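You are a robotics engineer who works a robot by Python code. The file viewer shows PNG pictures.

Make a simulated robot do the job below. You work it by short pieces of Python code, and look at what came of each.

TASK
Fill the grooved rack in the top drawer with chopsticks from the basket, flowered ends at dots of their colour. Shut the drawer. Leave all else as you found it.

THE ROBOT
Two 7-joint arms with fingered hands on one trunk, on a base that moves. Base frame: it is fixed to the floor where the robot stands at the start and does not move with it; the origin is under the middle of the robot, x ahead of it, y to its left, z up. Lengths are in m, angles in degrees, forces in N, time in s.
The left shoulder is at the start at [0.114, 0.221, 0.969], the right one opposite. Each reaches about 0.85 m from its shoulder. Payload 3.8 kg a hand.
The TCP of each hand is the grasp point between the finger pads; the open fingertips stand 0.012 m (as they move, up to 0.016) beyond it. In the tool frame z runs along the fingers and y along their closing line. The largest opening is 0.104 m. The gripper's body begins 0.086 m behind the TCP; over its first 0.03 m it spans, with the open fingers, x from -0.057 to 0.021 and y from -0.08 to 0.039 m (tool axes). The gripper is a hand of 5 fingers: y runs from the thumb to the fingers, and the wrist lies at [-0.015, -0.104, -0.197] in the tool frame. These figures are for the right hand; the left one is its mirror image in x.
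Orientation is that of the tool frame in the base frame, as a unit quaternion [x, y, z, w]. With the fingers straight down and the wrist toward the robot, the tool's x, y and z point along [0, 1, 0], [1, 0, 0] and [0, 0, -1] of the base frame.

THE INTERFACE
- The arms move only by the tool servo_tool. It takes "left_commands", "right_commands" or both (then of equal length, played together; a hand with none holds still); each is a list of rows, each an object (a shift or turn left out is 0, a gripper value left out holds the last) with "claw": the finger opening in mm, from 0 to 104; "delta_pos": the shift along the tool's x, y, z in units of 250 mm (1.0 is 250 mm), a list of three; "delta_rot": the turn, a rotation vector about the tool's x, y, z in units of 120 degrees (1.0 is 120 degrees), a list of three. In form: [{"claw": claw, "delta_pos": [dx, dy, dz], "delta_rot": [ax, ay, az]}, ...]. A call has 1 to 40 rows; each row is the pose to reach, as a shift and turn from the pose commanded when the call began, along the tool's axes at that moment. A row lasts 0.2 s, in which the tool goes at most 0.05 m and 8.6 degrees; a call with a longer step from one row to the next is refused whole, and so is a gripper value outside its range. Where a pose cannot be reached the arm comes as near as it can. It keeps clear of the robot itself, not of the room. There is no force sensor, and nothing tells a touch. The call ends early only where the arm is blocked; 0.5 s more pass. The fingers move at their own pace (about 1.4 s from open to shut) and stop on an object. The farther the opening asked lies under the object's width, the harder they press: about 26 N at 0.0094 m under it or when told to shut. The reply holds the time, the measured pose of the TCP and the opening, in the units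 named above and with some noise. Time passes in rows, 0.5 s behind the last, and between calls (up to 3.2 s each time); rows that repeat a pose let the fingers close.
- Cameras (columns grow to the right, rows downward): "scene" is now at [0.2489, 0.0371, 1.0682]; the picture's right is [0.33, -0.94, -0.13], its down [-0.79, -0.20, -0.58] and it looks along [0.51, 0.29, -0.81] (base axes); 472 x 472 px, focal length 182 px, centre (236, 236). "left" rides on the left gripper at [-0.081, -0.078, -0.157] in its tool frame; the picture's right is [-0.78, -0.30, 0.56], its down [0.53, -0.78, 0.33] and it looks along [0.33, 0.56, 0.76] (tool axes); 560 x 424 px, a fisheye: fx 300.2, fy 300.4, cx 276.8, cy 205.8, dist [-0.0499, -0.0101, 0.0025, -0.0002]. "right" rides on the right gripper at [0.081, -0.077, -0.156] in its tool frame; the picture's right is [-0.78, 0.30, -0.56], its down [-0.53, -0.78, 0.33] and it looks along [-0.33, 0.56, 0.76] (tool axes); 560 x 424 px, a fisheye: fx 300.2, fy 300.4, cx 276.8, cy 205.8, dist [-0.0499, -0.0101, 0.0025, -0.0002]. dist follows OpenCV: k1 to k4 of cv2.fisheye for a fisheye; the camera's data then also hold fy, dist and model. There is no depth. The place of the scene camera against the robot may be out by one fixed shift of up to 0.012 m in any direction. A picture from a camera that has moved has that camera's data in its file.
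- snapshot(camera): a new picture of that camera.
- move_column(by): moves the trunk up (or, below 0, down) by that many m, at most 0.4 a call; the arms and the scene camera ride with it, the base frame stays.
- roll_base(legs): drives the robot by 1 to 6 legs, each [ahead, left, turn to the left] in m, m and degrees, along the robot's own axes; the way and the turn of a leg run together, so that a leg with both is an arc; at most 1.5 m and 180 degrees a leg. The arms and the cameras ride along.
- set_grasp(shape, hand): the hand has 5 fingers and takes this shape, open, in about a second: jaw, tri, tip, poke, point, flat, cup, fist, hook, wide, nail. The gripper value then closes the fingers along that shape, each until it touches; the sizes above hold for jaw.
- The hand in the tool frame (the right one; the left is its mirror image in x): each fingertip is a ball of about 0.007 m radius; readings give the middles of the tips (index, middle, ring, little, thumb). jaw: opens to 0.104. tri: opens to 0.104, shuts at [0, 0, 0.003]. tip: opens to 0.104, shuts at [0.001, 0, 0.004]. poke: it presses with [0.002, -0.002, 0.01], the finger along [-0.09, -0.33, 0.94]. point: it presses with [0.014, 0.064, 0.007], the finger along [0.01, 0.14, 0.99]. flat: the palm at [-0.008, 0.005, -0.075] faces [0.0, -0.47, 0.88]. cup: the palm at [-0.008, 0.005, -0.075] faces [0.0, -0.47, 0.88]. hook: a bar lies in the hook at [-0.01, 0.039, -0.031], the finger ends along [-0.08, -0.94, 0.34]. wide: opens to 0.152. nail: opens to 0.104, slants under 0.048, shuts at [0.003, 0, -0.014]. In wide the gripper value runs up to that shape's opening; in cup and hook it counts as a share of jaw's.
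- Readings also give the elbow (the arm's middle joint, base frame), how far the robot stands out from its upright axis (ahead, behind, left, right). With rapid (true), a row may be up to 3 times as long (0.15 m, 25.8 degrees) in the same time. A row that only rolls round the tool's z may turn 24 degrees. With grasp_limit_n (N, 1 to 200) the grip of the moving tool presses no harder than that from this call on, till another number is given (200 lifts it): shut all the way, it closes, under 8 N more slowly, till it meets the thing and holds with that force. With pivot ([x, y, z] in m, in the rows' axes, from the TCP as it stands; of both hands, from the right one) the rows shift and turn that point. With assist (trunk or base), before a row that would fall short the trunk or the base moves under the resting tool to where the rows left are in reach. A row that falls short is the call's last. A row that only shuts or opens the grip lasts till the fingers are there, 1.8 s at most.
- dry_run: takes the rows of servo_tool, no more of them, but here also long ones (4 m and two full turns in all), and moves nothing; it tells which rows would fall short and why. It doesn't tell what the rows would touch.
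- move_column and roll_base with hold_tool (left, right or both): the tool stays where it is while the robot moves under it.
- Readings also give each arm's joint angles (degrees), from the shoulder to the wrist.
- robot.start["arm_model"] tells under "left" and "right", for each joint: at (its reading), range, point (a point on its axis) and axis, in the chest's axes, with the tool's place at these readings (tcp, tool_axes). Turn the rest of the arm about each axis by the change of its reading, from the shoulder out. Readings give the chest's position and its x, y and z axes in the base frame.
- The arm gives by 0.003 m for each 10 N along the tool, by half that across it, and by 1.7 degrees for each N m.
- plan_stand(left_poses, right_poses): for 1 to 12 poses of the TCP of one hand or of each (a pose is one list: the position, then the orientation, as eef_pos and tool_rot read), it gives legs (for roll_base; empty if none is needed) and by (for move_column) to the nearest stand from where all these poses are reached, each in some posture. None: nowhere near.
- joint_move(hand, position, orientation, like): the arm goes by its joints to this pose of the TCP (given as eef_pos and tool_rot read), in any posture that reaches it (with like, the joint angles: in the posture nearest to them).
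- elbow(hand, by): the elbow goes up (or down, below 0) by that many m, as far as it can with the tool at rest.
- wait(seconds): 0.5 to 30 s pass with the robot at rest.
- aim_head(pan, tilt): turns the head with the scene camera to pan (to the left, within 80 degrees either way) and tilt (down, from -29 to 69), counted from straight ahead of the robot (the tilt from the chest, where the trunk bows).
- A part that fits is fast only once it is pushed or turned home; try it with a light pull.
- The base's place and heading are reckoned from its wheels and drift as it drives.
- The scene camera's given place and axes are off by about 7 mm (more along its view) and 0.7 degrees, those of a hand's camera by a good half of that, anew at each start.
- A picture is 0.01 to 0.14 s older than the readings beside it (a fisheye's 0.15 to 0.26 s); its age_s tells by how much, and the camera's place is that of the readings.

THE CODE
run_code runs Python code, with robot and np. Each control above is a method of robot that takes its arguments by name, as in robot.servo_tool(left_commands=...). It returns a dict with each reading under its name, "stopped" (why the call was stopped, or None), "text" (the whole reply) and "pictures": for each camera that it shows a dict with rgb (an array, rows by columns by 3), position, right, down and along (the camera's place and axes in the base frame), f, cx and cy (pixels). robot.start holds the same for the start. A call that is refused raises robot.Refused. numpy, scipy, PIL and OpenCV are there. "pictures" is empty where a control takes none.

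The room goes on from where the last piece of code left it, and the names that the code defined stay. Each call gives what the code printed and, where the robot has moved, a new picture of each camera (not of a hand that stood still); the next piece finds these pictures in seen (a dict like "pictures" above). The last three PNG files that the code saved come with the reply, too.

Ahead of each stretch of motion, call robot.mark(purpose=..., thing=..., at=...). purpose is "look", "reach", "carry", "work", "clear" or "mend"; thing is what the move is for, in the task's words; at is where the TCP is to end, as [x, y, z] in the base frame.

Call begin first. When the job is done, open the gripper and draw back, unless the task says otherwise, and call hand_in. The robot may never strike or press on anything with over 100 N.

Request:
begin()

```text
The code runs in /workdir/runs/start0.
clock: 0.0
left_eef_pos: [0.3148, 0.4511, 0.8302]
left_tool_rot: [0.707, 0.707, 0.0, 0.0]
left_finger_gap: 0.1039
left_shape: jaw
left_fingertips: [[-0.0072, 0.0583, 0.0027], [0.0113, 0.0595, 0.0036], [0.0285, 0.0604, 0.0003], [0.0434, 0.0569, -0.0188], [-0.0001, -0.0586, 0.0013]]
left_joint angles: [-13.5, 35.6, 80.1, 140.2, 81.2, -101.6, -3.8]
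left_elbow: [-0.0098, 0.4139, 0.7861]
right_eef_pos: [0.4947, 0.0521, 0.8818]
right_tool_rot: [0.707, 0.707, 0.0, 0.0]
right_finger_gap: 0.1033
right_shape: jaw
right_fingertips: [[0.0054, 0.0581, 0.0024], [-0.0107, 0.0586, 0.0034], [-0.0274, 0.0583, 0.0007], [-0.0431, 0.057, -0.0193], [-0.0005, -0.059, 0.0019]]
right_joint angles: [105.0, 13.7, -65.7, 112.8, -127.6, 113.4, -98.3]
right_elbow: [0.4029, -0.2616, 0.9506]
trunk travel left (down, up): [-0.075, 0.381]
robot x, y, heading: [0.0004, 0.0035, 0.1]
stands out: [0.57, 0.316, 0.513, 0.33]
chest position: [0.0771, -0.0001, 0.9848]
chest axes: [[0.9295, 0.0, -0.3689], [0.0, 1.0, -0.0001], [0.3689, 0.0001, 0.9295]]
head pan, tilt: [20.5, 34.1]
at 0 s; pictures: scene, right, left
```

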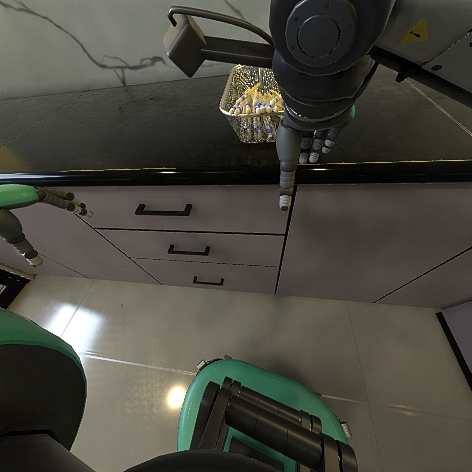

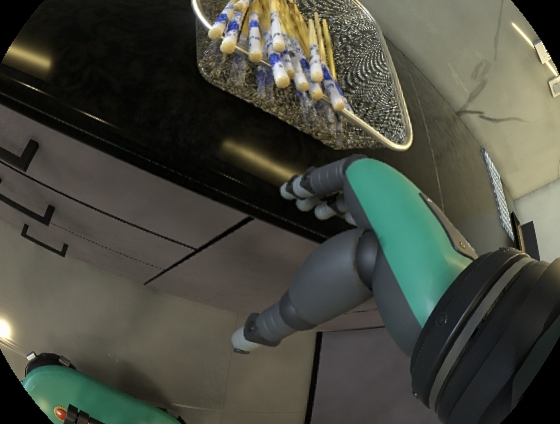

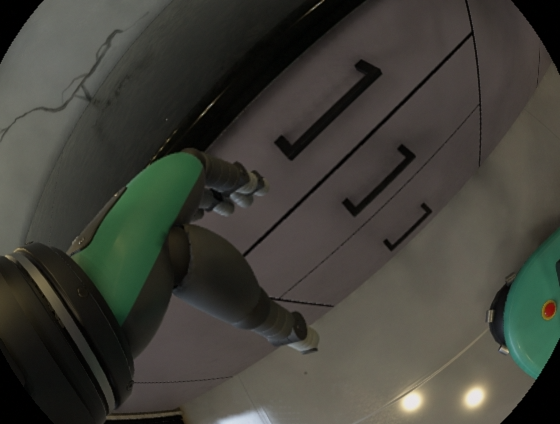

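```python
import os, json
from PIL import Image
print(os.getcwd())
s=robot.start
for k,v in s.items():
    if k not in('pictures','text'): print(k, v)
for c,p in s['pictures'].items():
    print(c,{k:(v if k!='rgb' else v.shape) for k,v in p.items()})
def save(p,name,scale=2,box=None):
    im=Image.fromarray(p['rgb'] if isinstance(p,dict) else p)
    if box: im=im.crop(box)
    im=im.resize((int(im.width*scale),int(im.height*scale)),Image.LANCZOS); im.save(name)
P0=s['pictures']
save(P0['scene'],'a.png',2.5);save(P0['right'],'b.png',4,(170,0,440,180));save(P0['left'],'c.png',2)
```

```text
/workdir/runs/start0
stopped None
clock 0.0
left_eef_pos [0.3148, 0.4511, 0.8302]
left_tool_rot [0.707, 0.707, 0.0, 0.0]
left_finger_gap 0.1039
left_shape jaw
left_fingertips [[-0.0072, 0.0583, 0.0027], [0.0113, 0.0595, 0.0036], [0.0285, 0.0604, 0.0003], [0.0434, 0.0569, -0.0188], [-0.0001, -0.0586, 0.0013]]
left_joint angles [-13.5, 35.6, 80.1, 140.2, 81.2, -101.6, -3.8]
left_elbow [-0.0098, 0.4139, 0.7861]
right_eef_pos [0.4947, 0.0521, 0.8818]
right_tool_rot [0.707, 0.707, 0.0, 0.0]
right_finger_gap 0.1033
right_shape jaw
right_fingertips [[0.0054, 0.0581, 0.0024], [-0.0107, 0.0586, 0.0034], [-0.0274, 0.0583, 0.0007], [-0.0431, 0.057, -0.0193], [-0.0005, -0.059, 0.0019]]
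right_joint angles [105.0, 13.7, -65.7, 112.8, -127.6, 113.4, -98.3]
right_elbow [0.4029, -0.2616, 0.9506]
trunk travel left (down, up) [-0.075, 0.381]
robot x, y, heading [0.0004, 0.0035, 0.1]
stands out [0.57, 0.316, 0.513, 0.33]
chest position [0.0771, -0.0001, 0.9848]
chest axes [[0.9295, 0.0, -0.3689], [0.0, 1.0, -0.0001], [0.3689, 0.0001, 0.9295]]
head pan, tilt [20.5, 34.1]
arm_model {'left': {'at': [-13.47, 35.62, 80.12, 140.2, 81.21, -101.55, -3.82], 'range': [[-66.0, 170.0], [-23.0, 147.0], [-147.0, 147.0], [2.0, 144.0], [-164.0, 164.0], [-115.0, 115.0], [-172.0, 172.0]], 'point': [[0.0396, 0.152, 0.0002], [0.0396, 0.221, 0.0002], [0.0231, 0.272, -0.0691], [-0.0067, 0.4148, -0.2153], [0.032, 0.4508, -0.12], [0.1073, 0.4654, 0.0895], [0.1542, 0.4654, 0.0608]], 'axis': [[0.0, -1.0, -0.0001], [0.9726, 0.0001, -0.2327], [0.1892, -0.5825, 0.7905], [0.9349, -0.1394, -0.3265], [-0.3376, -0.0652, -0.939], [0.0345, -0.9978, 0.0568], [-0.854, 0.0001, 0.5203]], 'slides': [False, False, False, False, False, False, False], 'tcp': [0.2771, 0.4504, -0.0554], 'tool_axes': [[0.0001, 1.0, 0.0001], [0.9295, -0.0001, 0.3689], [0.3689, 0.0, -0.9295]]}, 'right': {'at': [105.03, 13.68, -65.75, 112.77, -127.6, 113.36, -98.31], 'range': [[-66.0, 170.0], [-23.0, 147.0], [-147.0, 147.0], [2.0, 144.0], [-164.0, 164.0], [-115.0, 115.0], [-172.0, 172.0]], 'point': [[0.0397, -0.1522, 0.0002], [0.0397, -0.2212, 0.0001], [0.1219, -0.2419, 0.0222], [0.3167, -0.264, 0.0872], [0.3151, -0.165, 0.1328], [0.255, 0.0376, 0.2041], [0.302, 0.0376, 0.1755]], 'axis': [[0.0, -1.0, -0.0001], [0.2596, 0.0001, -0.9657], [0.9384, -0.2364, 0.2522], [-0.3304, -0.3992, 0.8553], [-0.2696, 0.9083, 0.3198], [-0.5151, 0.1446, -0.8449], [0.8538, 0.0001, -0.5205]], 'slides': [False, False, False, False, False, False,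 False], 'tcp': [0.4248, 0.0526, 0.0593], 'tool_axes': [[-0.0001, 1.0, 0.0001], [0.9296, 0.0001, 0.3687], [0.3687, 0.0001, -0.9296]]}}
scene {'position': array([0.2489, 0.0371, 1.0682]), 'right': array([ 0.326 , -0.9365, -0.1293]), 'down': array([-0.7936, -0.1968, -0.5757]), 'along': array([ 0.5137,  0.2903, -0.8074]), 'f': 182.4, 'cx': 236.0, 'cy': 236.0, 'age_s': 0.018, 'rgb': (472, 472, 3)}
right {'position': array([0.4171, 0.134 , 1.0387]), 'right': array([ 0.2966, -0.7773,  0.5548]), 'down': array([-0.7762, -0.5346, -0.334 ]), 'along': array([ 0.5562, -0.3316, -0.762 ]), 'f': 300.2, 'cx': 276.8, 'cy': 205.8, 'fy': 300.4, 'dist': array([-0.0499, -0.0101,  0.0025, -0.0002]), 'model': 'fisheye', 'age_s': 0.216, 'rgb': (424, 560, 3)}
left {'position': array([0.2366, 0.3692, 0.9873]), 'right': array([-0.2963, -0.7766, -0.556 ]), 'down': array([-0.7771,  0.5345, -0.3322]), 'along': array([ 0.5551,  0.3337, -0.7619]), 'f': 300.2, 'cx': 276.8, 'cy': 205.8, 'fy': 300.4, 'dist': array([-0.0499, -0.0101,  0.0025, -0.0002]), 'model': 'fisheye', 'age_s': 0.217, 'rgb': (424, 560, 3)}
at 0 s; pictures: a.png, b.png, c.png
```

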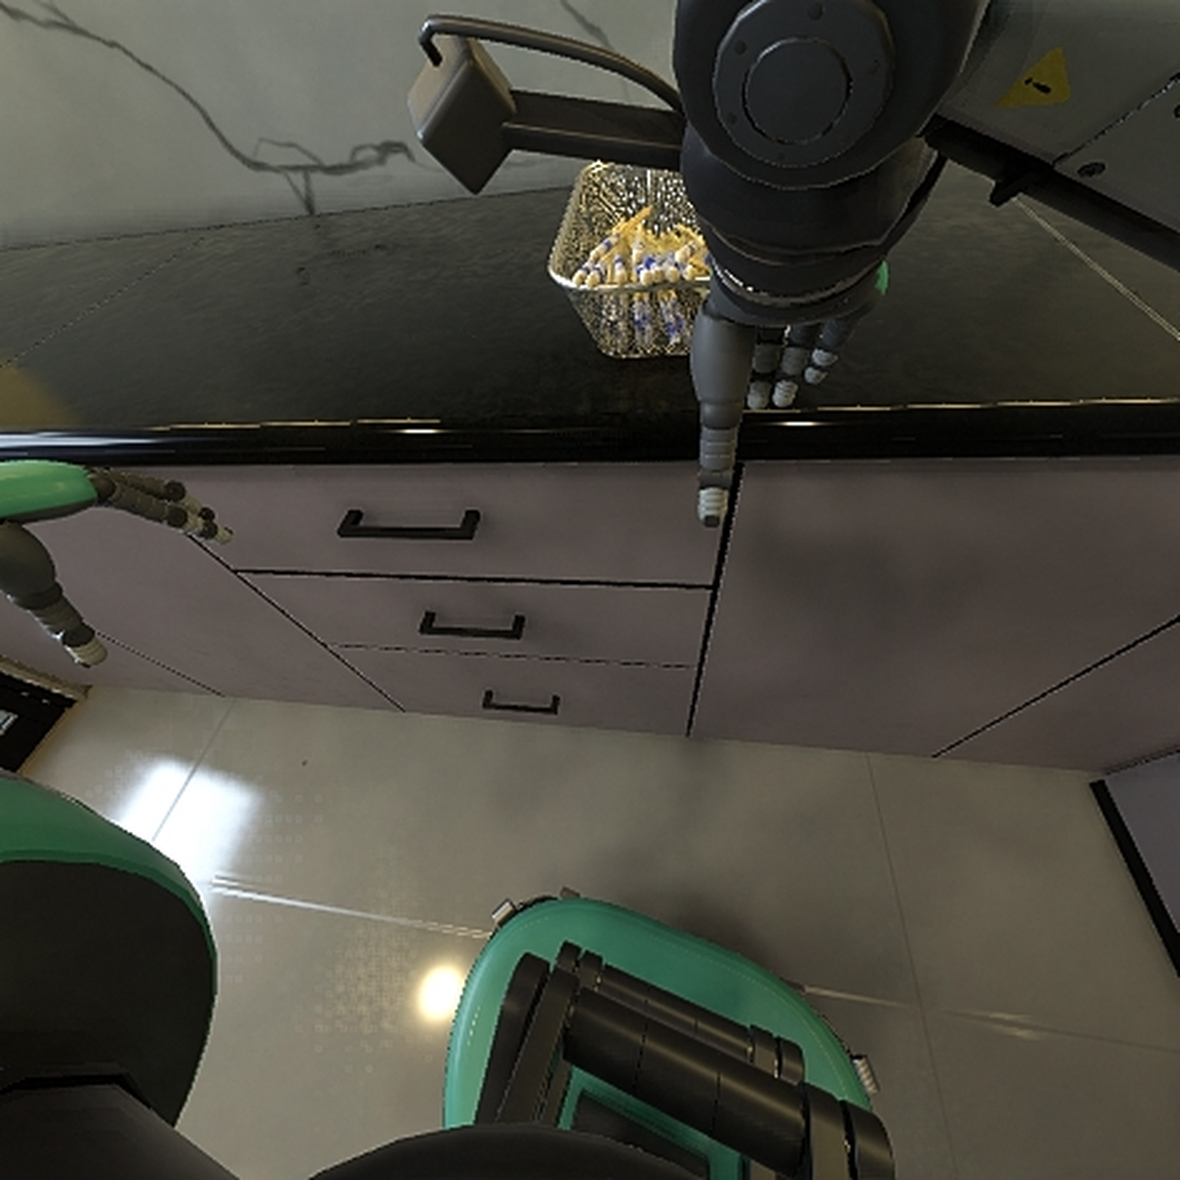

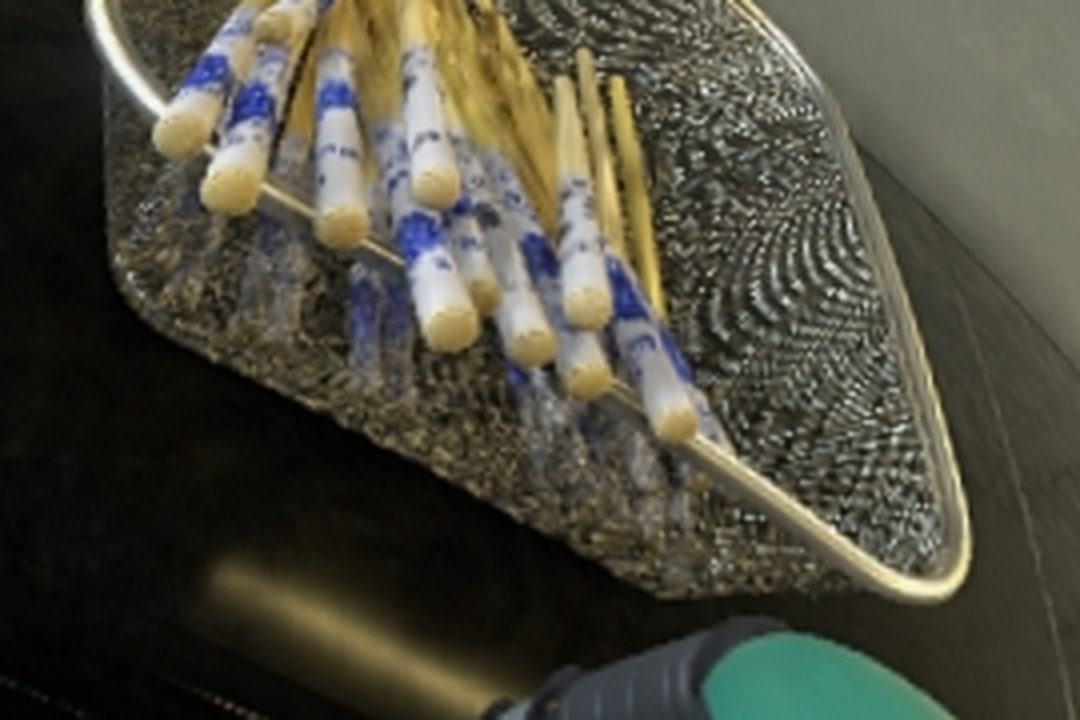

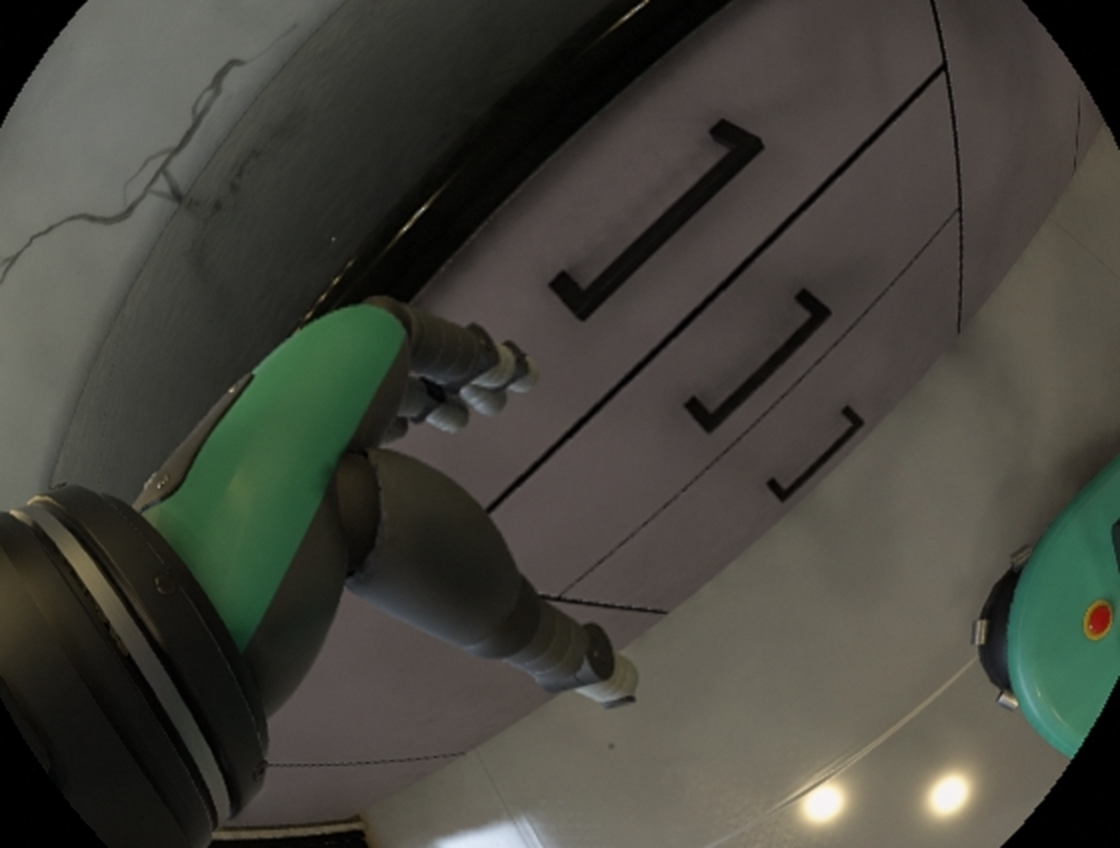

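```python
import cv2
from scipy.spatial.transform import Rotation as Rot
np.set_printoptions(precision=4,suppress=True,linewidth=160)
def camR(p): return np.stack([p['right'],p['down'],p['along']],1)
def ray(p,u,v):
    x=(u-p['cx'])/p['f']; y=(v-p['cy'])/p.get('fy',p['f'])
    if p.get('model')=='fisheye':
        td=np.hypot(x,y); k=p['dist']; t=td
        for i in range(20):
            f=t*(1+k[0]*t**2+k[1]*t**4+k[2]*t**6+k[3]*t**8)-td
            t-=f/(1+3*k[0]*t**2+5*k[1]*t**4+7*k[2]*t**6+9*k[3]*t**8)
        d=np.array([np.sin(t)*x/max(td,1e-9),np.sin(t)*y/max(td,1e-9),np.cos(t)])
    else: d=np.array([x,y,1.])
    d=camR(p)@d
    return np.array(p['position'],float),d/np.linalg.norm(d)
def proj(p,X):
    X=np.atleast_2d(X); c=(X-p['position'])@camR(p)
    if p.get('model')=='fisheye':
        r=np.hypot(c[:,0],c[:,1]); t=np.arctan2(r,c[:,2]); k=p['dist']
        td=t*(1+k[0]*t**2+k[1]*t**4+k[2]*t**6+k[3]*t**8)
        o=np.stack([p['cx']+p['f']*td*c[:,0]/np.maximum(r,1e-9),p['cy']+p['fy']*td*c[:,1]/np.maximum(r,1e-9)],1)
    else: o=np.stack([p['cx']+p['f']*c[:,0]/c[:,2],p['cy']+p['f']*c[:,1]/c[:,2]],1)
    return o if len(o)>1 else o[0]
def tri(*obs):
    A=np.zeros((3,3));b=np.zeros(3);rs=[]
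    for p,u,v in obs:
        o,d=ray(p,u,v);M=np.eye(3)-np.outer(d,d);A+=M;b+=M@o;rs.append((o,M))
    X=np.linalg.solve(A,b)
    return X,[round(float(np.linalg.norm(M@(X-o))),4) for o,M in rs]
def onz(p,u,v,z):
    o,d=ray(p,u,v); return o+d*(z-o[2])/d[2]
def crop(p,box,name,scale=6,grid=10,gain=1.0,gamma=1.0):
    from PIL import ImageDraw
    a=p['rgb'] if isinstance(p,dict) else p
    a=(np.clip((a/255.)**gamma*gain,0,1)*255).astype(np.uint8)
    im=Image.fromarray(a).crop(box); im=im.resize((int(im.width*scale),int(im.height*scale)),Image.BICUBIC)
    d=ImageDraw.Draw(im)
    if grid:
        for x in range((box[0]//grid+1)*grid,box[2],grid):
            X=(x-box[0]+.5)*scale; d.line([X,0,X,8],fill=(255,255,0)); d.text((X-8,9),str(x),fill=(255,255,0))
        for y in range((box[1]//grid+1)*grid,box[3],grid):
            Y=(y-box[1]+.5)*scale; d.line([0,Y,8,Y],fill=(255,255,0)); d.text((9,Y-5),str(y),fill=(255,255,0))
    im.save(name); return im
S,Lc,Rc=P0['scene'],P0['left'],P0['right']
# handle front corners
for nm,a,b in [('h1L',(342/2.5,532/2.5),(583/2,311/2)),('h1R',(472/2.5,534/2.5),(755/2,145/2)),('h2L',(423/2.5,630/2.5),(709/2,425/2)),('h2R',(519/2.5,634/2.5),(824/2,313/2)),
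   ('d1 bottom right',(714/2.5,587/2.5),(945/2,66/2)),('d2 br',(697/2.5,666/2.5),(958/2,209/2)),('d3br',(689/2.5,736/2.5),(960/2,333/2)),('d3bl',(405/2.5,711/2.5),(667/2,611/2))]:
    print(nm,tri((S,a[0]-.5,a[1]-.5),(Lc,b[0]-.5,b[1]-.5)))
print('d1br',tri((S,714/2.5-.5,587/2.5-.5),(Lc,472,32.5),(Rc,197,249)))
print('h1R',tri((S,472/2.5-.5,534/2.5-.5),(Lc,755/2-.5,145/2-.5),(Rc,23,166)))
crop(S,(205,50,305,160),'a.png',9);crop(Rc,(180,0,420,160),'b.png',5);crop(S,(110,160,220,240),'c.png',9,gamma=.6)
```

```text
h1L (array([0.4599, 0.4371, 0.747 ]), [0.0015, 0.0015])
h1R (array([0.4941, 0.2976, 0.7411]), [0.0009, 0.0009])
h2L (array([0.459 , 0.4368, 0.5459]), [0.0004, 0.0004])
h2R (array([0.4918, 0.3016, 0.5379]), [0.0014, 0.0014])
d1 bottom right (array([0.5693, 0.0581, 0.6271]), [0.0005, 0.0005])
d2 br (array([0.5684, 0.0655, 0.4169]), [0.0013, 0.0013])
d3br (array([0.5643, 0.0629, 0.1012]), [0.0003, 0.0003])
d3bl (array([0.4329, 0.6934, 0.1122]), [0.0023, 0.0023])
d1br (array([0.5705, 0.0548, 0.6259]), [0.0034, 0.0019, 0.005])
h1R (array([0.4927, 0.2958, 0.7407]), [0.0027, 0.0018, 0.0039])
at 0 s; pictures: a.png, b.png, c.png
```

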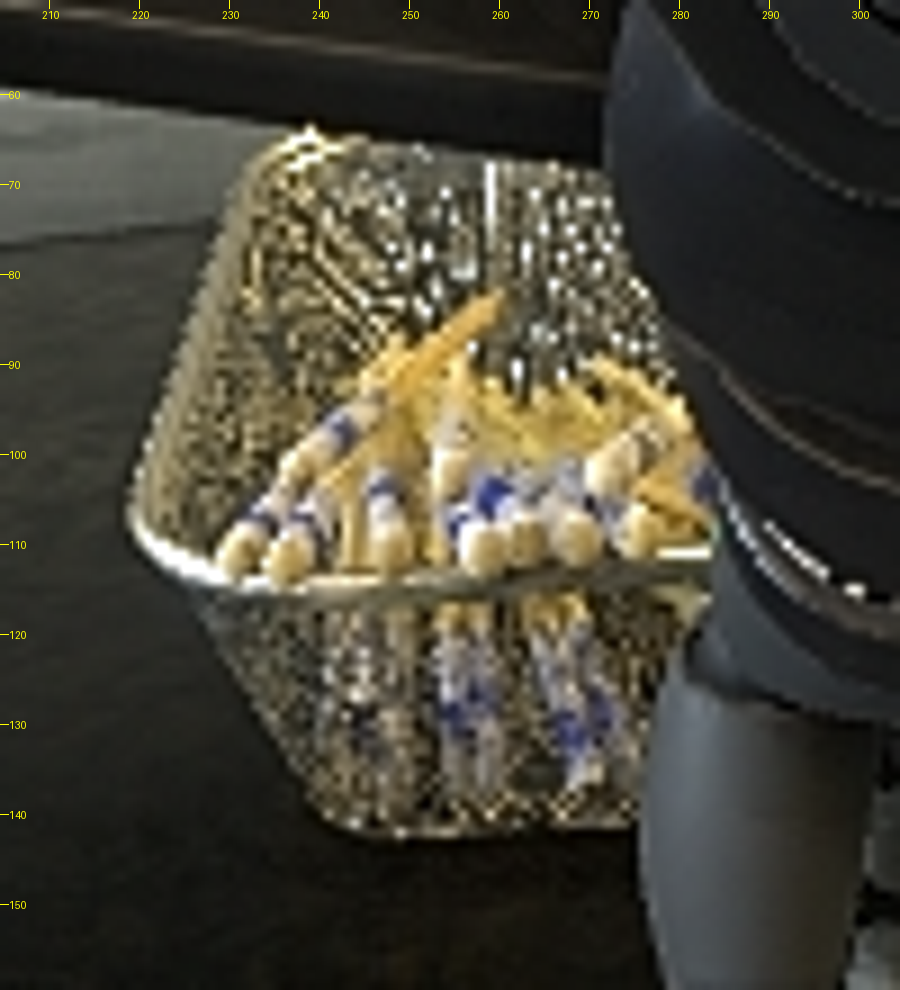

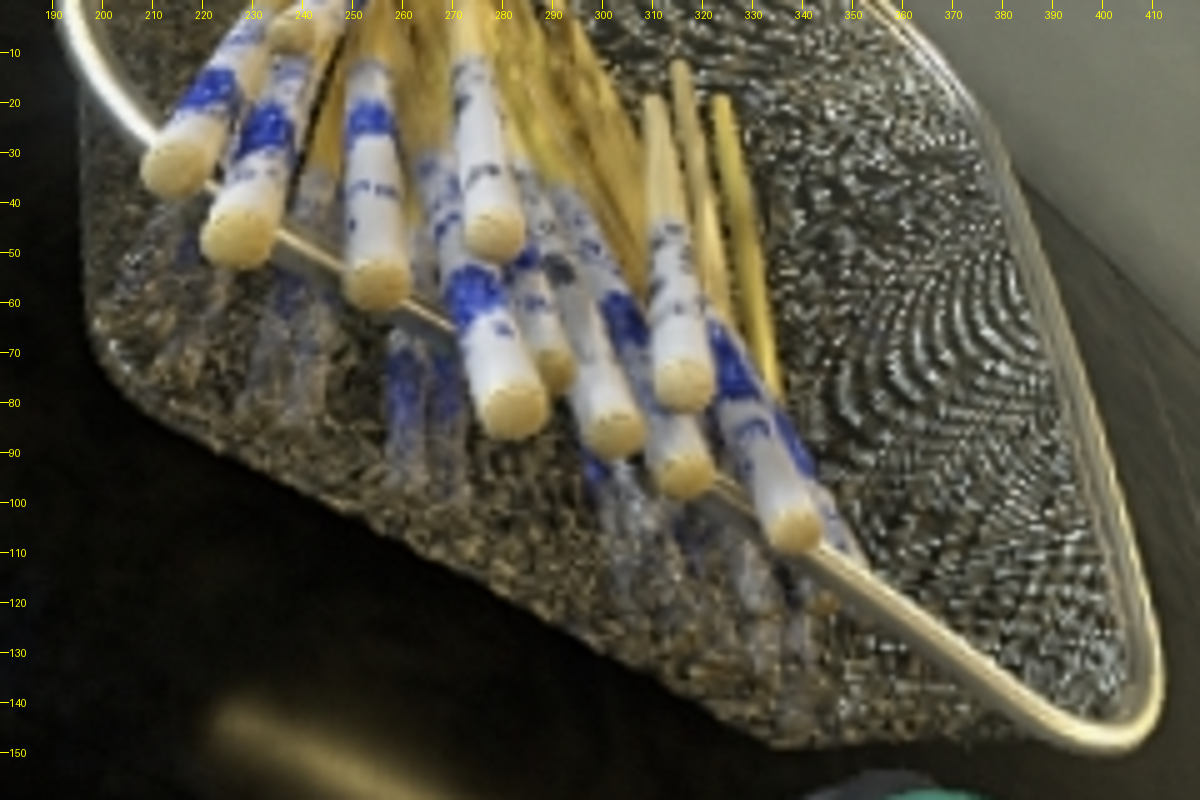

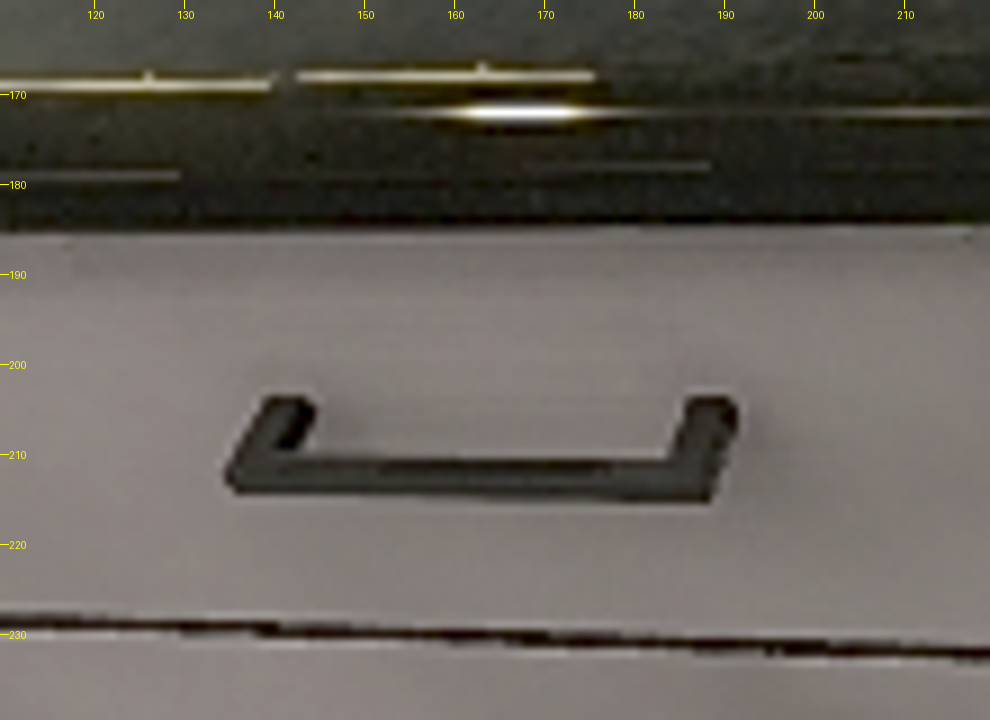

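```python
pairs=[((231,110.5),(214.5,33.5)),((236.5,111.5),(227.5,47.5)),((247.7,110),(255,56)),((258,110.5),(281.5,82)),((262.5,109),(289.5,73)),((268.3,109.5),(302,85)),((275.3,108.5),(316,94)),((238,101.5),(237,6)),((254.7,101.5),(278.5,47)),((272,101.5),(316,77)),((241,141.5),(201,76))]
for a,b in pairs: print(a,tri((S,*a),(Rc,*b)))
crop(Lc,(260,40,400,180),'a.png',8,gamma=.6);crop(Lc,(140,0,380,180),'b.png',5,gamma=.5);crop(Rc,(0,40,340,300),'c.png',3.5,grid=20,gamma=.5)
```

```text
(231, 110.5) (array([0.5405, 0.1616, 0.9557]), [0.0009, 0.0009])
(236.5, 111.5) (array([0.5361, 0.1512, 0.956 ]), [0.0008, 0.0008])
(247.7, 110) (array([0.5491, 0.1382, 0.9528]), [0.0006, 0.0006])
(258, 110.5) (array([0.5401, 0.1195, 0.9557]), [0.0007, 0.0007])
(262.5, 109) (array([0.5593, 0.1177, 0.9506]), [0.001, 0.001])
(268.3, 109.5) (array([0.5572, 0.1082, 0.9508]), [0.0011, 0.0011])
(275.3, 108.5) (array([0.5596, 0.0984, 0.9509]), [0.0008, 0.0008])
(238, 101.5) (array([0.5975, 0.1712, 0.9471]), [0.0005, 0.0005])
(254.7, 101.5) (array([0.5637, 0.1314, 0.9582]), [0.0001, 0.0001])
(272, 101.5) (array([0.5633, 0.1047, 0.9581]), [0.0002, 0.0002])
(241, 141.5) (array([0.5817, 0.1646, 0.8881]), [0.0034, 0.0034])
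at 0 s; pictures: a.png, b.png, c.png
```

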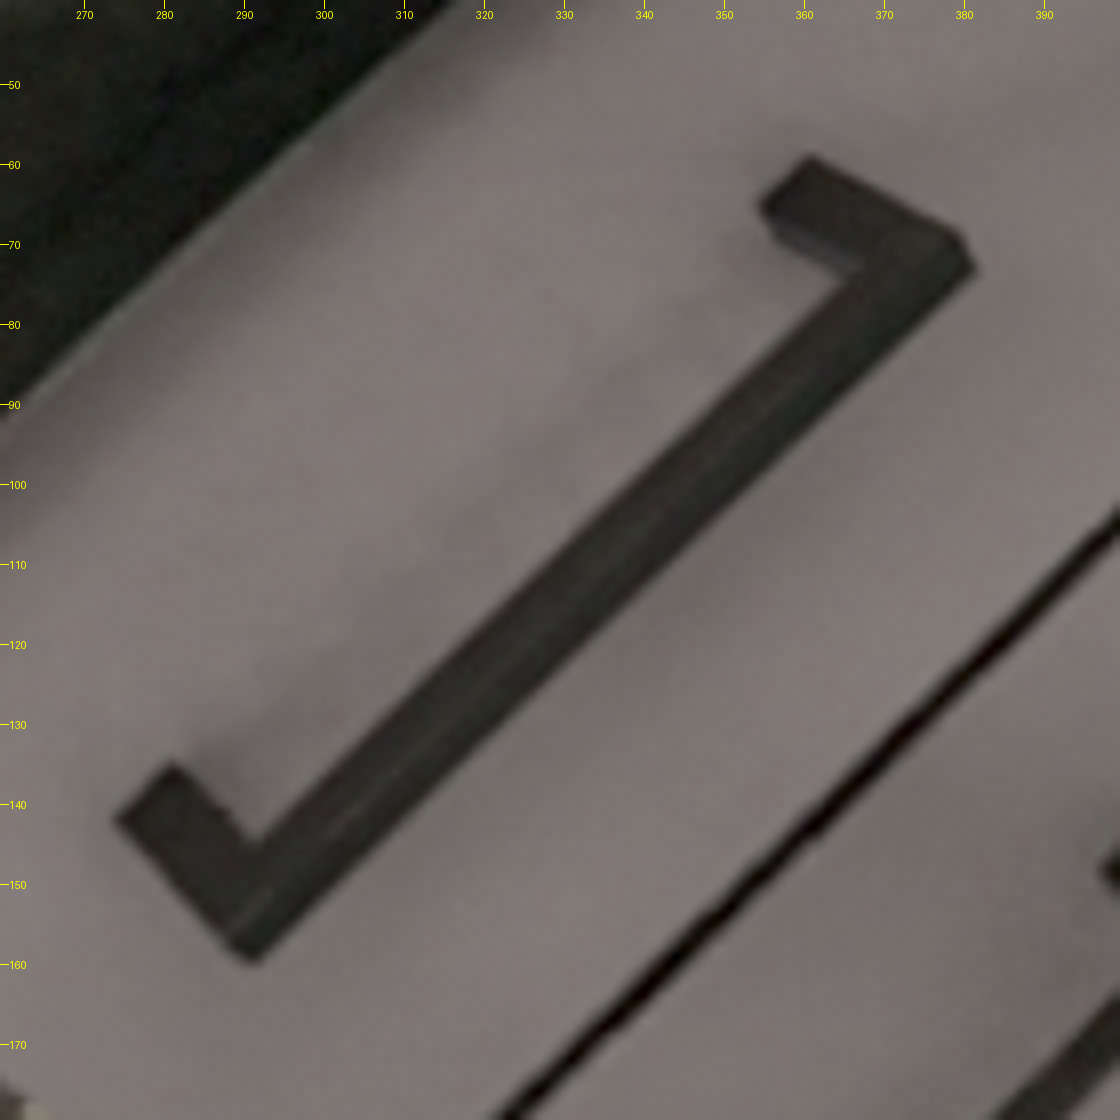

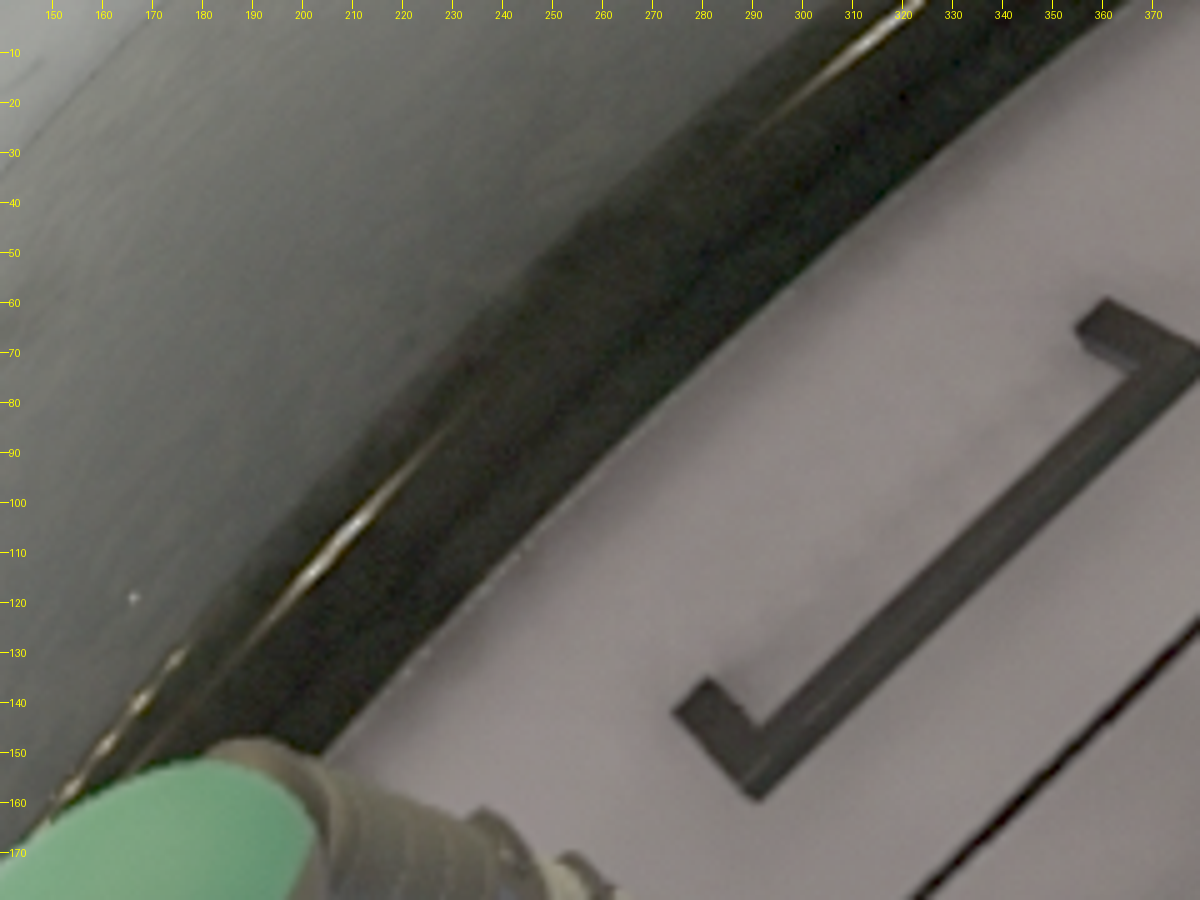

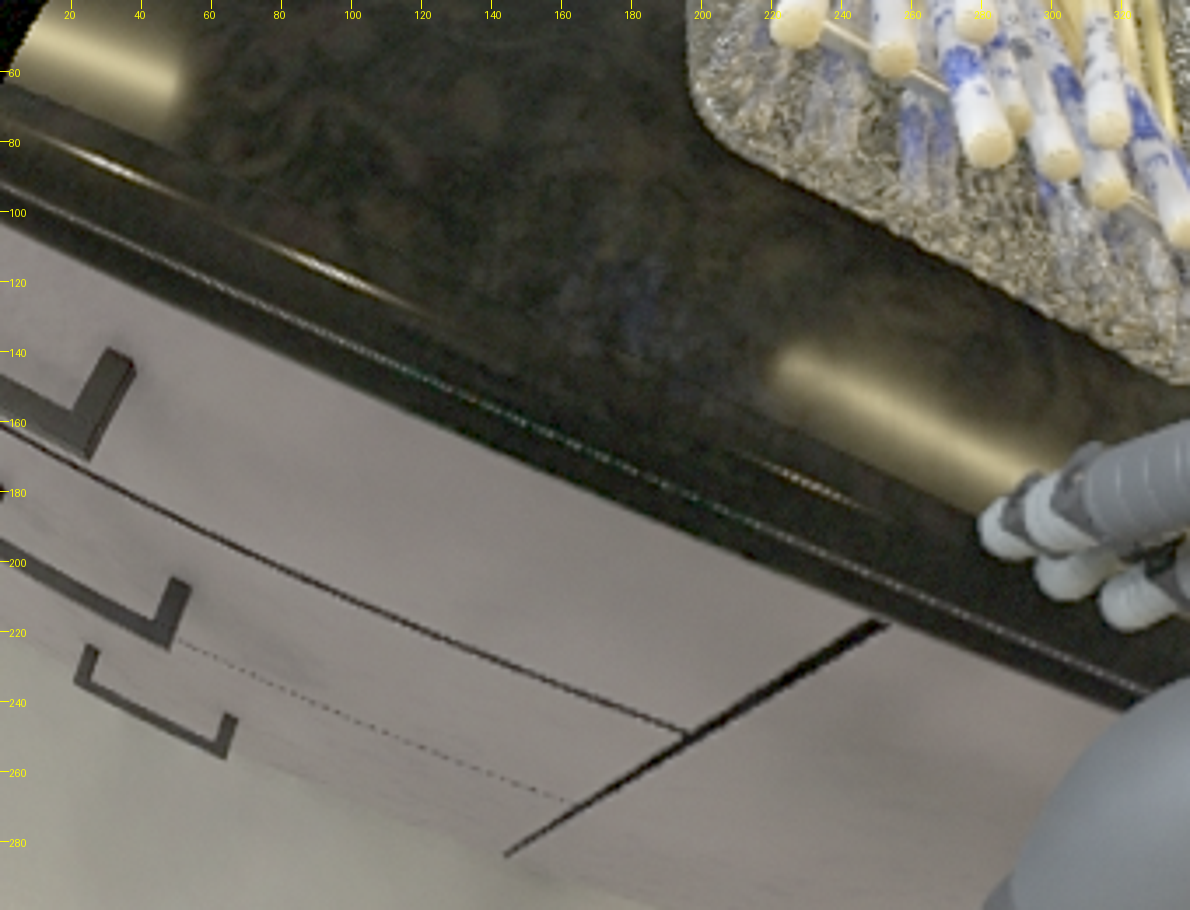

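```python
for nm,a,b in [('L front bottom',(136,214),(291,160)),('R front bottom',(188.3,215),(381.5,73)),('L root top',(139,203.7),(273.5,141.7)),('R root top',(190.5,203.7),(361,58.7)),('L inner',(140.5,210.3),(291,145)),('R inner',(183.8,210.3),(365.5,74))]:
    print(nm,tri((S,*a),(Lc,*b)))
print(tri((S,190.5,203.7),(Lc,361,58.7),(Rc,37.5,143)))
th=np.radians(12.0); en=np.array([np.cos(th),np.sin(th),0]); eu=np.array([-np.sin(th),np.cos(th),0]); ez=np.array([0,0,1.])
O=np.array([0.503,0.374,0])
def cab(X): X=np.asarray(X)-O; return np.stack([X@en,X@eu,X@ez],-1)
def uncab(n,u,z): return O+n*en+u*eu+z*ez
def line_nz(obs):
    A=[];b=[]
    for p,u,v in obs:
        o,d=ray(p,u,v); oc=cab(o); dn,dz=d@en,d[2]; L=np.hypot(dn,dz)
        A.append([dz/L,-dn/L]); b.append((dz*oc[0]-dn*oc[2])/L)
    A=np.array(A);b=np.array(b);x=np.linalg.lstsq(A,b,rcond=None)[0]; return x,A@x-b
print('counter lower edge',line_nz([(S,115,185.3),(S,210,184.3),(Lc,240,113.5),(Lc,320,36),(Rc,100,147),(Rc,220,202)]))
print('counter top edge',line_nz([(S,115,168),(S,170,167),(Lc,175,131),(Lc,260,43),(Rc,50,81),(Rc,280,184)]))
print('gap',line_nz([(S,115,228.5),(S,210,231.7),(Lc,340,159.5),(Lc,395,108.5),(Rc,60,192),(Rc,160,235.5)]))
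for uv in [(192,5),(210,27),(340,109),(395,147),(410,140),(380,40),(355,2)]: print(uv,onz(Rc,*uv,0.945))
for uv in [(219,107),(228,114),(236,66)]: print(uv,onz(S,*uv,0.945))
```

```text
L front bottom (array([0.4584, 0.4411, 0.7415]), [0.0012, 0.0012])
R front bottom (array([0.4883, 0.2945, 0.7411]), [0.0008, 0.0008])
L root top (array([0.4887, 0.4476, 0.7506]), [0.0001, 0.0001])
R root top (array([0.5194, 0.3011, 0.7498]), [0.0004, 0.0004])
L inner (array([0.4707, 0.4315, 0.7468]), [0.0001, 0.0001])
R inner (array([0.4972, 0.3109, 0.7455]), [0.0007, 0.0007])
(array([0.5209, 0.2988, 0.7469]), [0.0039, 0.0019, 0.0055])
counter lower edge (array([-0.0196,  0.8278]), array([ 0.0024, -0.0004, -0.0012, -0.0006,  0.0011, -0.0014]))
counter top edge (array([-0.001 ,  0.8591]), array([ 0.0034,  0.0005, -0.0007, -0.0024, -0.0006, -0.0004]))
gap (array([-0.0053,  0.6402]), array([ 0.0015, -0.0015,  0.0017, -0.0018,  0.0008, -0.0007]))
(192, 5) [0.5712 0.1904 0.945 ]
(210, 27) [0.5608 0.1697 0.945 ]
(340, 109) [0.576  0.0763 0.945 ]
(395, 147) [0.5916 0.0208 0.945 ]
(410, 140) [ 0.6214 -0.      0.945 ]
(380, 40) [0.7807 0.0435 0.945 ]
(355, 2) [0.8522 0.0927 0.945 ]
(219, 107) [0.5804 0.2011 0.945 ]
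(228, 114) [0.5535 0.174  0.945 ]
(236, 66) [0.819  0.2526 0.945 ]
at 0 s; pictures: none, as the robot has not moved
```

```python
import time
ST=dict(robot.start)
CMD={}
def meas(h,r=None):
    r=r or ST; return np.array(r[h+'_eef_pos'],float),Rot.from_quat(r[h+'_tool_rot'])
def sync(h=None):
    for k in ([h] if h else ['left','right']): CMD[k]=meas(k)
sync()
def frame(z,y):
    z=np.array(z,float);z/=np.linalg.norm(z);y=np.array(y,float);y-=z*(y@z);y/=np.linalg.norm(y)
    return Rot.from_matrix(np.stack([np.cross(y,z),y,z],1))
def upd(r,show=True):
    for k,v in r.items():
        if k not in('pictures','text'): ST[k]=v
    if show:
        print('t',r.get('clock'),'stopped',r.get('stopped'))
        for h in('left','right'):
            if h+'_eef_pos' in r: print(' ',h,r[h+'_eef_pos'],r[h+'_tool_rot'],'gap',r.get(h+'_finger_gap'),'q',r.get(h+'_joint angles'),'elb',r.get(h+'_elbow'))
    return r
def interp(p0,R0,wps,step=0.04,ang=7.5,smooth=True):
    """wps: list of (pos,Rot) -> dense list of poses; corners rounded by a spline"""
    from scipy.interpolate import PchipInterpolator
    from scipy.spatial.transform import Slerp
    P=[np.array(p0)]+[np.array(w[0],float) for w in wps]; Rs=[R0]+[w[1] for w in wps]
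    c=[0]
    for i in range(1,len(P)):
        c.append(c[-1]+max(np.linalg.norm(P[i]-P[i-1])/step,np.degrees((Rs[i-1].inv()*Rs[i]).magnitude())/ang,1e-3))
    c=np.array(c); return c,(PchipInterpolator(c,np.array(P)) if smooth else (lambda t:np.stack([np.interp(t,c,np.array(P)[:,j]) for j in range(3)],-1))),Slerp(c,Rot.concatenate(Rs))
def sample(h,wps,n=None,step=0.04,ang=7.5,smooth=True,start=None):
    p0,R0=start or CMD[h]
    c,f,sl=interp(p0,R0,wps,step,ang,smooth)
    N=n or max(1,int(np.ceil(c[-1]-1e-6)))
    while True:
        t=np.linspace(0,c[-1],N+1); t[-1]=c[-1]; P=f(t); Rs=sl(np.clip(t,0,c[-1]))
        if n or np.linalg.norm(np.diff(P,axis=0),axis=1).max()<0.049: break
        N+=1
    return [(P[i],Rs[i]) for i in range(1,N+1)]
def rows(h,poses,claw=None):
    p0,R0=CMD[h]; out=[]
    for i,(p,R) in enumerate(poses):
        d={'delta_pos':(R0.inv().apply(p-p0)/0.25).tolist(),'delta_rot':(np.degrees((R0.inv()*R).as_rotvec())/120).tolist()}
        c=claw[i] if isinstance(claw,(list,np.ndarray)) else claw
        if c is not None: d['claw']=float(c)
        out.append(d)
    return out
LOG=[]
def go(left=None,right=None,lclaw=None,rclaw=None,dry=False,**kw):
    a={}
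    if left: a['left_commands']=rows('left',left,lclaw)
    if right: a['right_commands']=rows('right',right,rclaw)
    if dry:
        r=robot.dry_run(**a); print(r['text']); return r
    r=robot.servo_tool(**a,**kw); upd(r)
    for h,ps in(('left',left),('right',right)):
        if ps:
            CMD[h]=ps[-1]; p,R=meas(h); e=p-ps[-1][0]; ea=np.degrees((R.inv()*ps[-1][1]).magnitude())
            print('  err',h,e*1000,round(ea,2))
            if r.get('stopped'): print(r['text']); sync(h)
    LOG.append(r); return r
# arm model
AM=robot.start['arm_model']
def chest(r=None):
    r=r or ST; return np.array(r['chest position']),np.array(r['chest axes']).T
def fk(h,q,ch=None):
    m=AM[h]; Rm=np.eye(3); t=np.zeros(3); pts=[]
    for i in range(7):
        a=np.array(m['axis'][i]);a/=np.linalg.norm(a);p=np.array(m['point'][i]); pts.append(Rm@p+t)
        Ri=cv2.Rodrigues(a*np.radians(q[i]-m['at'][i]))[0]
        t=Rm@(p-Ri@p)+t; Rm=Rm@Ri
    cp,cR=ch or chest()
    return cp+cR@(Rm@np.array(m['tcp'])+t), cR@Rm@np.array(m['tool_axes']).T, np.array([cp+cR@x for x in pts])
from scipy.optimize import least_squares
def ik(h,p,R,q0=None,ch=None,w=2e-4):
    q0=np.array(q0 if q0 is not None else ST[h+'_joint angles'],float); rg=np.array(AM[h]['range']); Rt=R.as_matrix()
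    def f(q):
        pp,RR,_=fk(h,q,ch); return np.r_[(pp-p)*10,cv2.Rodrigues(Rt.T@RR)[0].ravel(),(q-q0)*w*0.1]
    s=least_squares(f,np.clip(q0,rg[:,0]+2.1,rg[:,1]-2.1),bounds=(rg[:,0]+2,rg[:,1]-2),max_nfev=60)
    return s.x,np.linalg.norm(s.fun[:3])/10,np.degrees(np.linalg.norm(s.fun[3:6]))
for h in('left','right'): print(fk(h,ST[h+'_joint angles']))
HB=np.array([0.4785,0.3695,0.7455])  # handle bar centre
print(cab(HB))
for pit in (30,40,50):
    a=np.radians(pit); Rh=frame(np.cos(a)*en-np.sin(a)*ez,np.sin(a)*en+np.cos(a)*ez)
    for up in (0,0.15,0.25):
        cp,cR=chest(); ch=(cp+[0,0,up],cR)
        print(pit,up,[ (np.round(x[0]),round(x[1],3)) for x in (ik('left',HB-en*d,Rh,ch=ch) for d in (0,0.3))])
print(robot.plan_stand(left_poses=[list(HB)+list(Rh.as_quat()),list(HB-0.3*en)+list(Rh.as_quat())]))
```

```text
(array([0.314 , 0.4502, 0.8307]), array([[-0.0002,  1.0001, -0.0016],
       [ 1.    ,  0.0003, -0.0007],
       [-0.0006, -0.0016, -1.0001]]), array([[ 0.114 ,  0.1519,  0.9704],
       [ 0.114 ,  0.2209,  0.9704],
       [ 0.073 ,  0.2719,  0.912 ],
       [-0.0087,  0.4146,  0.7871],
       [ 0.0625,  0.4506,  0.8613],
       [ 0.2099,  0.4653,  1.0282],
       [ 0.2428,  0.4653,  0.9842]]))
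(array([0.4938, 0.0523, 0.8833]), array([[ 0.0005,  1.0001, -0.0004],
       [ 1.    , -0.0004,  0.0004],
       [ 0.0004, -0.0004, -1.0001]]), array([[ 0.1141, -0.1523,  0.9704],
       [ 0.114 , -0.2213,  0.9703],
       [ 0.1986, -0.242 ,  0.9604],
       [ 0.4036, -0.2642,  0.9489],
       [ 0.419 , -0.1652,  0.992 ],
       [ 0.3894,  0.0373,  1.0806],
       [ 0.4225,  0.0373,  1.0366]]))
[-0.0249  0.0007  0.7455]
30 0 [(array([-12., -12.,  29., 137.,  84., -18., -74.]), np.float64(0.0)), (array([ -64.,  -21.,   39.,  131.,  162.,  -74., -130.]), np.float64(0.015))]
30 0.15 [(array([-19.,  19.,   8., 109.,  43.,  29., -21.]), np.float64(0.0)), (array([ -53.,  -21.,   27.,  111.,  162.,  -67., -150.]), np.float64(0.001))]
30 0.25 [(array([-7., 15.,  4., 84., 26., 41., -7.]), np.float64(0.0)), (array([ -34.,  -20.,   32.,   86.,  160.,  -75., -156.]), np.float64(0.0))]
40 0 [(array([ -3., -21.,  35., 142.,  52., -36., -50.]), np.float64(0.0)), (array([ -64.,  -21.,   40.,  131.,  162.,  -72., -127.]), np.float64(0.018))]
40 0.15 [(array([-19.,  12.,  14., 116.,  47.,  10., -28.]), np.float64(0.0)), (array([ -60.,  -21.,   23.,  120.,  162.,  -55., -149.]), np.float64(0.001))]
40 0.25 [(array([-11.,  15.,   6.,  94.,  33.,  25., -13.]), np.float64(0.0)), (array([ -42.,  -21.,   28.,   97.,  158.,  -61., -153.]), np.float64(0.0))]
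50 0 [(array([  7., -21.,  41., 142.,  45., -54., -43.]), np.float64(0.006)), (array([ -64.,  -21.,   51.,  138.,  149.,  -67., -104.]), np.float64(0.021))]
50 0.15 [(array([-13.,  -2.,  23., 122.,  47., -15., -37.]), np.float64(0.0)), (array([ -64.,  -21.,   22.,  126.,  159.,  -46., -145.]), np.float64(0.003))]
50 0.25 [(array([-13.,  14.,  10., 102.,  53.,   9., -34.]), np.float64(0.0)), (array([ -49.,  -20.,   24.,  107.,  156.,  -47., -151.]), np.float64(0.0))]
{'stopped': None, 'text': 'legs: []\nby: 0.1', 'legs': [], 'by': 0.1, 'pictures': {}}
at 0 s; pictures: scene
```

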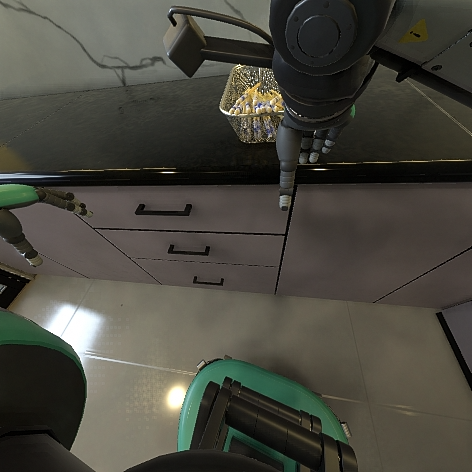

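```python
robot.mark(purpose="reach",thing="top drawer",at=[0.3148,0.4511,0.8302])
r=upd(robot.move_column(by=0.2,hold_tool='both')); print(r['text']); sync()
```

```text
t 3.5 stopped None
  left [0.314, 0.4503, 0.8297] [0.707, 0.707, -0.001, -0.001] gap 0.1039 q [-25.8, 19.2, 41.9, 123.9, 48.3, -72.1, -20.9] elb [-0.0841, 0.335, 0.9548]
  right [0.4934, 0.053, 0.8799] [0.707, 0.707, -0.001, -0.001] gap 0.1033 q [76.2, 17.4, -89.5, 97.6, -145.5, 82.1, -95.9] elb [0.3063, -0.2814, 1.1065]
clock: 3.5
left_eef_pos: [0.314, 0.4503, 0.8297]
left_tool_rot: [0.707, 0.707, -0.001, -0.001]
left_finger_gap: 0.1039
left_shape: jaw
left_fingertips: [[-0.0072, 0.0583, 0.0027], [0.0113, 0.0595, 0.0036], [0.0285, 0.0604, 0.0003], [0.0434, 0.0569, -0.0188], [-0.0001, -0.0586, 0.0013]]
left_joint angles: [-25.8, 19.2, 41.9, 123.9, 48.3, -72.1, -20.9]
left_elbow: [-0.0841, 0.335, 0.9548]
right_eef_pos: [0.4934, 0.053, 0.8799]
right_tool_rot: [0.707, 0.707, -0.001, -0.001]
right_finger_gap: 0.1033
right_shape: jaw
right_fingertips: [[0.0054, 0.0581, 0.0024], [-0.0107, 0.0586, 0.0034], [-0.0274, 0.0583, 0.0007], [-0.0431, 0.057, -0.0193], [-0.0005, -0.059, 0.0019]]
right_joint angles: [76.2, 17.4, -89.5, 97.6, -145.5, 82.1, -95.9]
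right_elbow: [0.3063, -0.2814, 1.1065]
trunk travel left (down, up): [-0.275, 0.181]
robot x, y, heading: [0.0004, 0.0035, 0.1]
stands out: [0.57, 0.316, 0.513, 0.335]
chest position: [-0.0036, 0.0015, 1.2008]
chest axes: [[0.9959, 0.0, -0.0908], [0.0, 1.0, -0.0001], [0.0908, 0.0001, 0.9959]]
head pan, tilt: [20.5, 34.1]
at 4 s; pictures: scene
```

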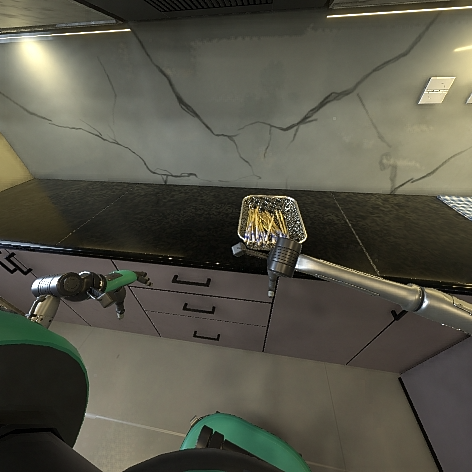

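```python
S1=seen['scene']; print({k:v for k,v in S1.items() if k!='rgb'})
print('check handle',tri((S1,*proj(S1,[0.4584,0.4411,0.7415])),(Lc,291,160)))
crop(S1,(225,180,320,275),'a.png',10)
crop(S1,(150,250,230,320),'b.png',10,gamma=.7)
def track(h,poses,q0=None,ch=None,verbose=True,every=1):
    q=np.array(q0 if q0 is not None else ST[h+'_joint angles']);out=[]
    for i,(p,R) in enumerate(poses):
        q,e,a=ik(h,p,R,q,ch); out.append(q)
        if verbose and (i%every==0 or i==len(poses)-1): print(i,np.round(q),round(e,4),round(a,1),'elb',fk(h,q,ch)[2][3])
    return out
for pit in (35,50):
    a=np.radians(pit); Rh=frame(np.cos(a)*en-np.sin(a)*ez,np.sin(a)*en+np.cos(a)*ez); zt=Rh.apply([0,0,1])
    ps=sample('left',[(HB-0.06*zt,Rh),(HB,Rh)])+sample('left',[(HB-0.3*en,Rh)],start=(HB,Rh))
    print('pitch',pit); track('left',ps,every=3); go(left=ps,dry=True)
```

```text
{'position': array([0.1375, 0.0371, 1.33  ]), 'right': array([ 0.3493, -0.9365, -0.0318]), 'down': array([-0.5983, -0.1968, -0.7767]), 'along': array([ 0.7211,  0.2903, -0.6291]), 'f': 182.4, 'cx': 236.0, 'cy': 236.0, 'age_s': 0.034}
check handle (array([0.4585, 0.4414, 0.7403]), [0.0005, 0.0005])
pitch 35
0 [-32.  16.  39. 129.  47. -61. -19.] 0.0 0.0 elb [-0.1116  0.3189  0.9626]
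3 [-35.   1.  30. 129.  45. -33. -30.] 0.0 0.0 elb [-0.1335  0.2434  0.9586]
6 [-34.  15.  11. 113.  60.  10. -40.] 0.0 0.0 elb [-0.1198  0.3055  0.9628]
9 [-15.  21.  -1.  86.  46.  28. -23.] 0.0 0.0 elb [-0.0303  0.3252  0.9305]
12 [-35.  23.  -2.  99.  50.  38. -26.] 0.0 0.0 elb [-0.1137  0.335   0.9712]
15 [-50.  28.  -8. 104.  52.  55. -27.] 0.0 0.0 elb [-0.1617  0.3562  1.0264]
17 [-56.  36. -19. 103.  56.  71. -30.] 0.0 0.0 elb [-0.1622  0.3865  1.0559]
every row is in reach
left fingertips at the last pose, as now bent (base frame): [[0.222, 0.309, 0.791], [0.219, 0.326, 0.792], [0.213, 0.342, 0.795], [0.193, 0.353, 0.803], [0.154, 0.301, 0.696]]
pitch 50
0 [-28.  15.  37. 128.  44. -64. -18.] 0.0 0.0 elb [-0.095   0.3175  0.9524]
3 [-27.   4.  25. 126.  31. -36. -18.] 0.0 0.0 elb [-0.0974  0.2535  0.9377]
6 [-19.   2.  18. 108.  36.  -9. -28.] 0.0 0.0 elb [-0.0593  0.24    0.9203]
9 [-29.   7.  13. 107.  53.   3. -39.] 0.0 0.0 elb [-0.1034  0.2638  0.9423]
12 [-49.   5.  11. 116.  26.  15. -11.] 0.0 0.0 elb [-0.1842  0.2525  1.0055]
15 [-63. -14.  18. 117. -19.  31.  26.] 0.0 0.0 elb [-0.218   0.1592  1.0643]
every row is in reach
left fingertips at the last pose, as now bent (base frame): [[0.232, 0.311, 0.781], [0.23, 0.328, 0.78], [0.225, 0.344, 0.784], [0.207, 0.356, 0.797], [0.143, 0.298, 0.706]]
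at 4 s; pictures: scene, a.png, b.png
```

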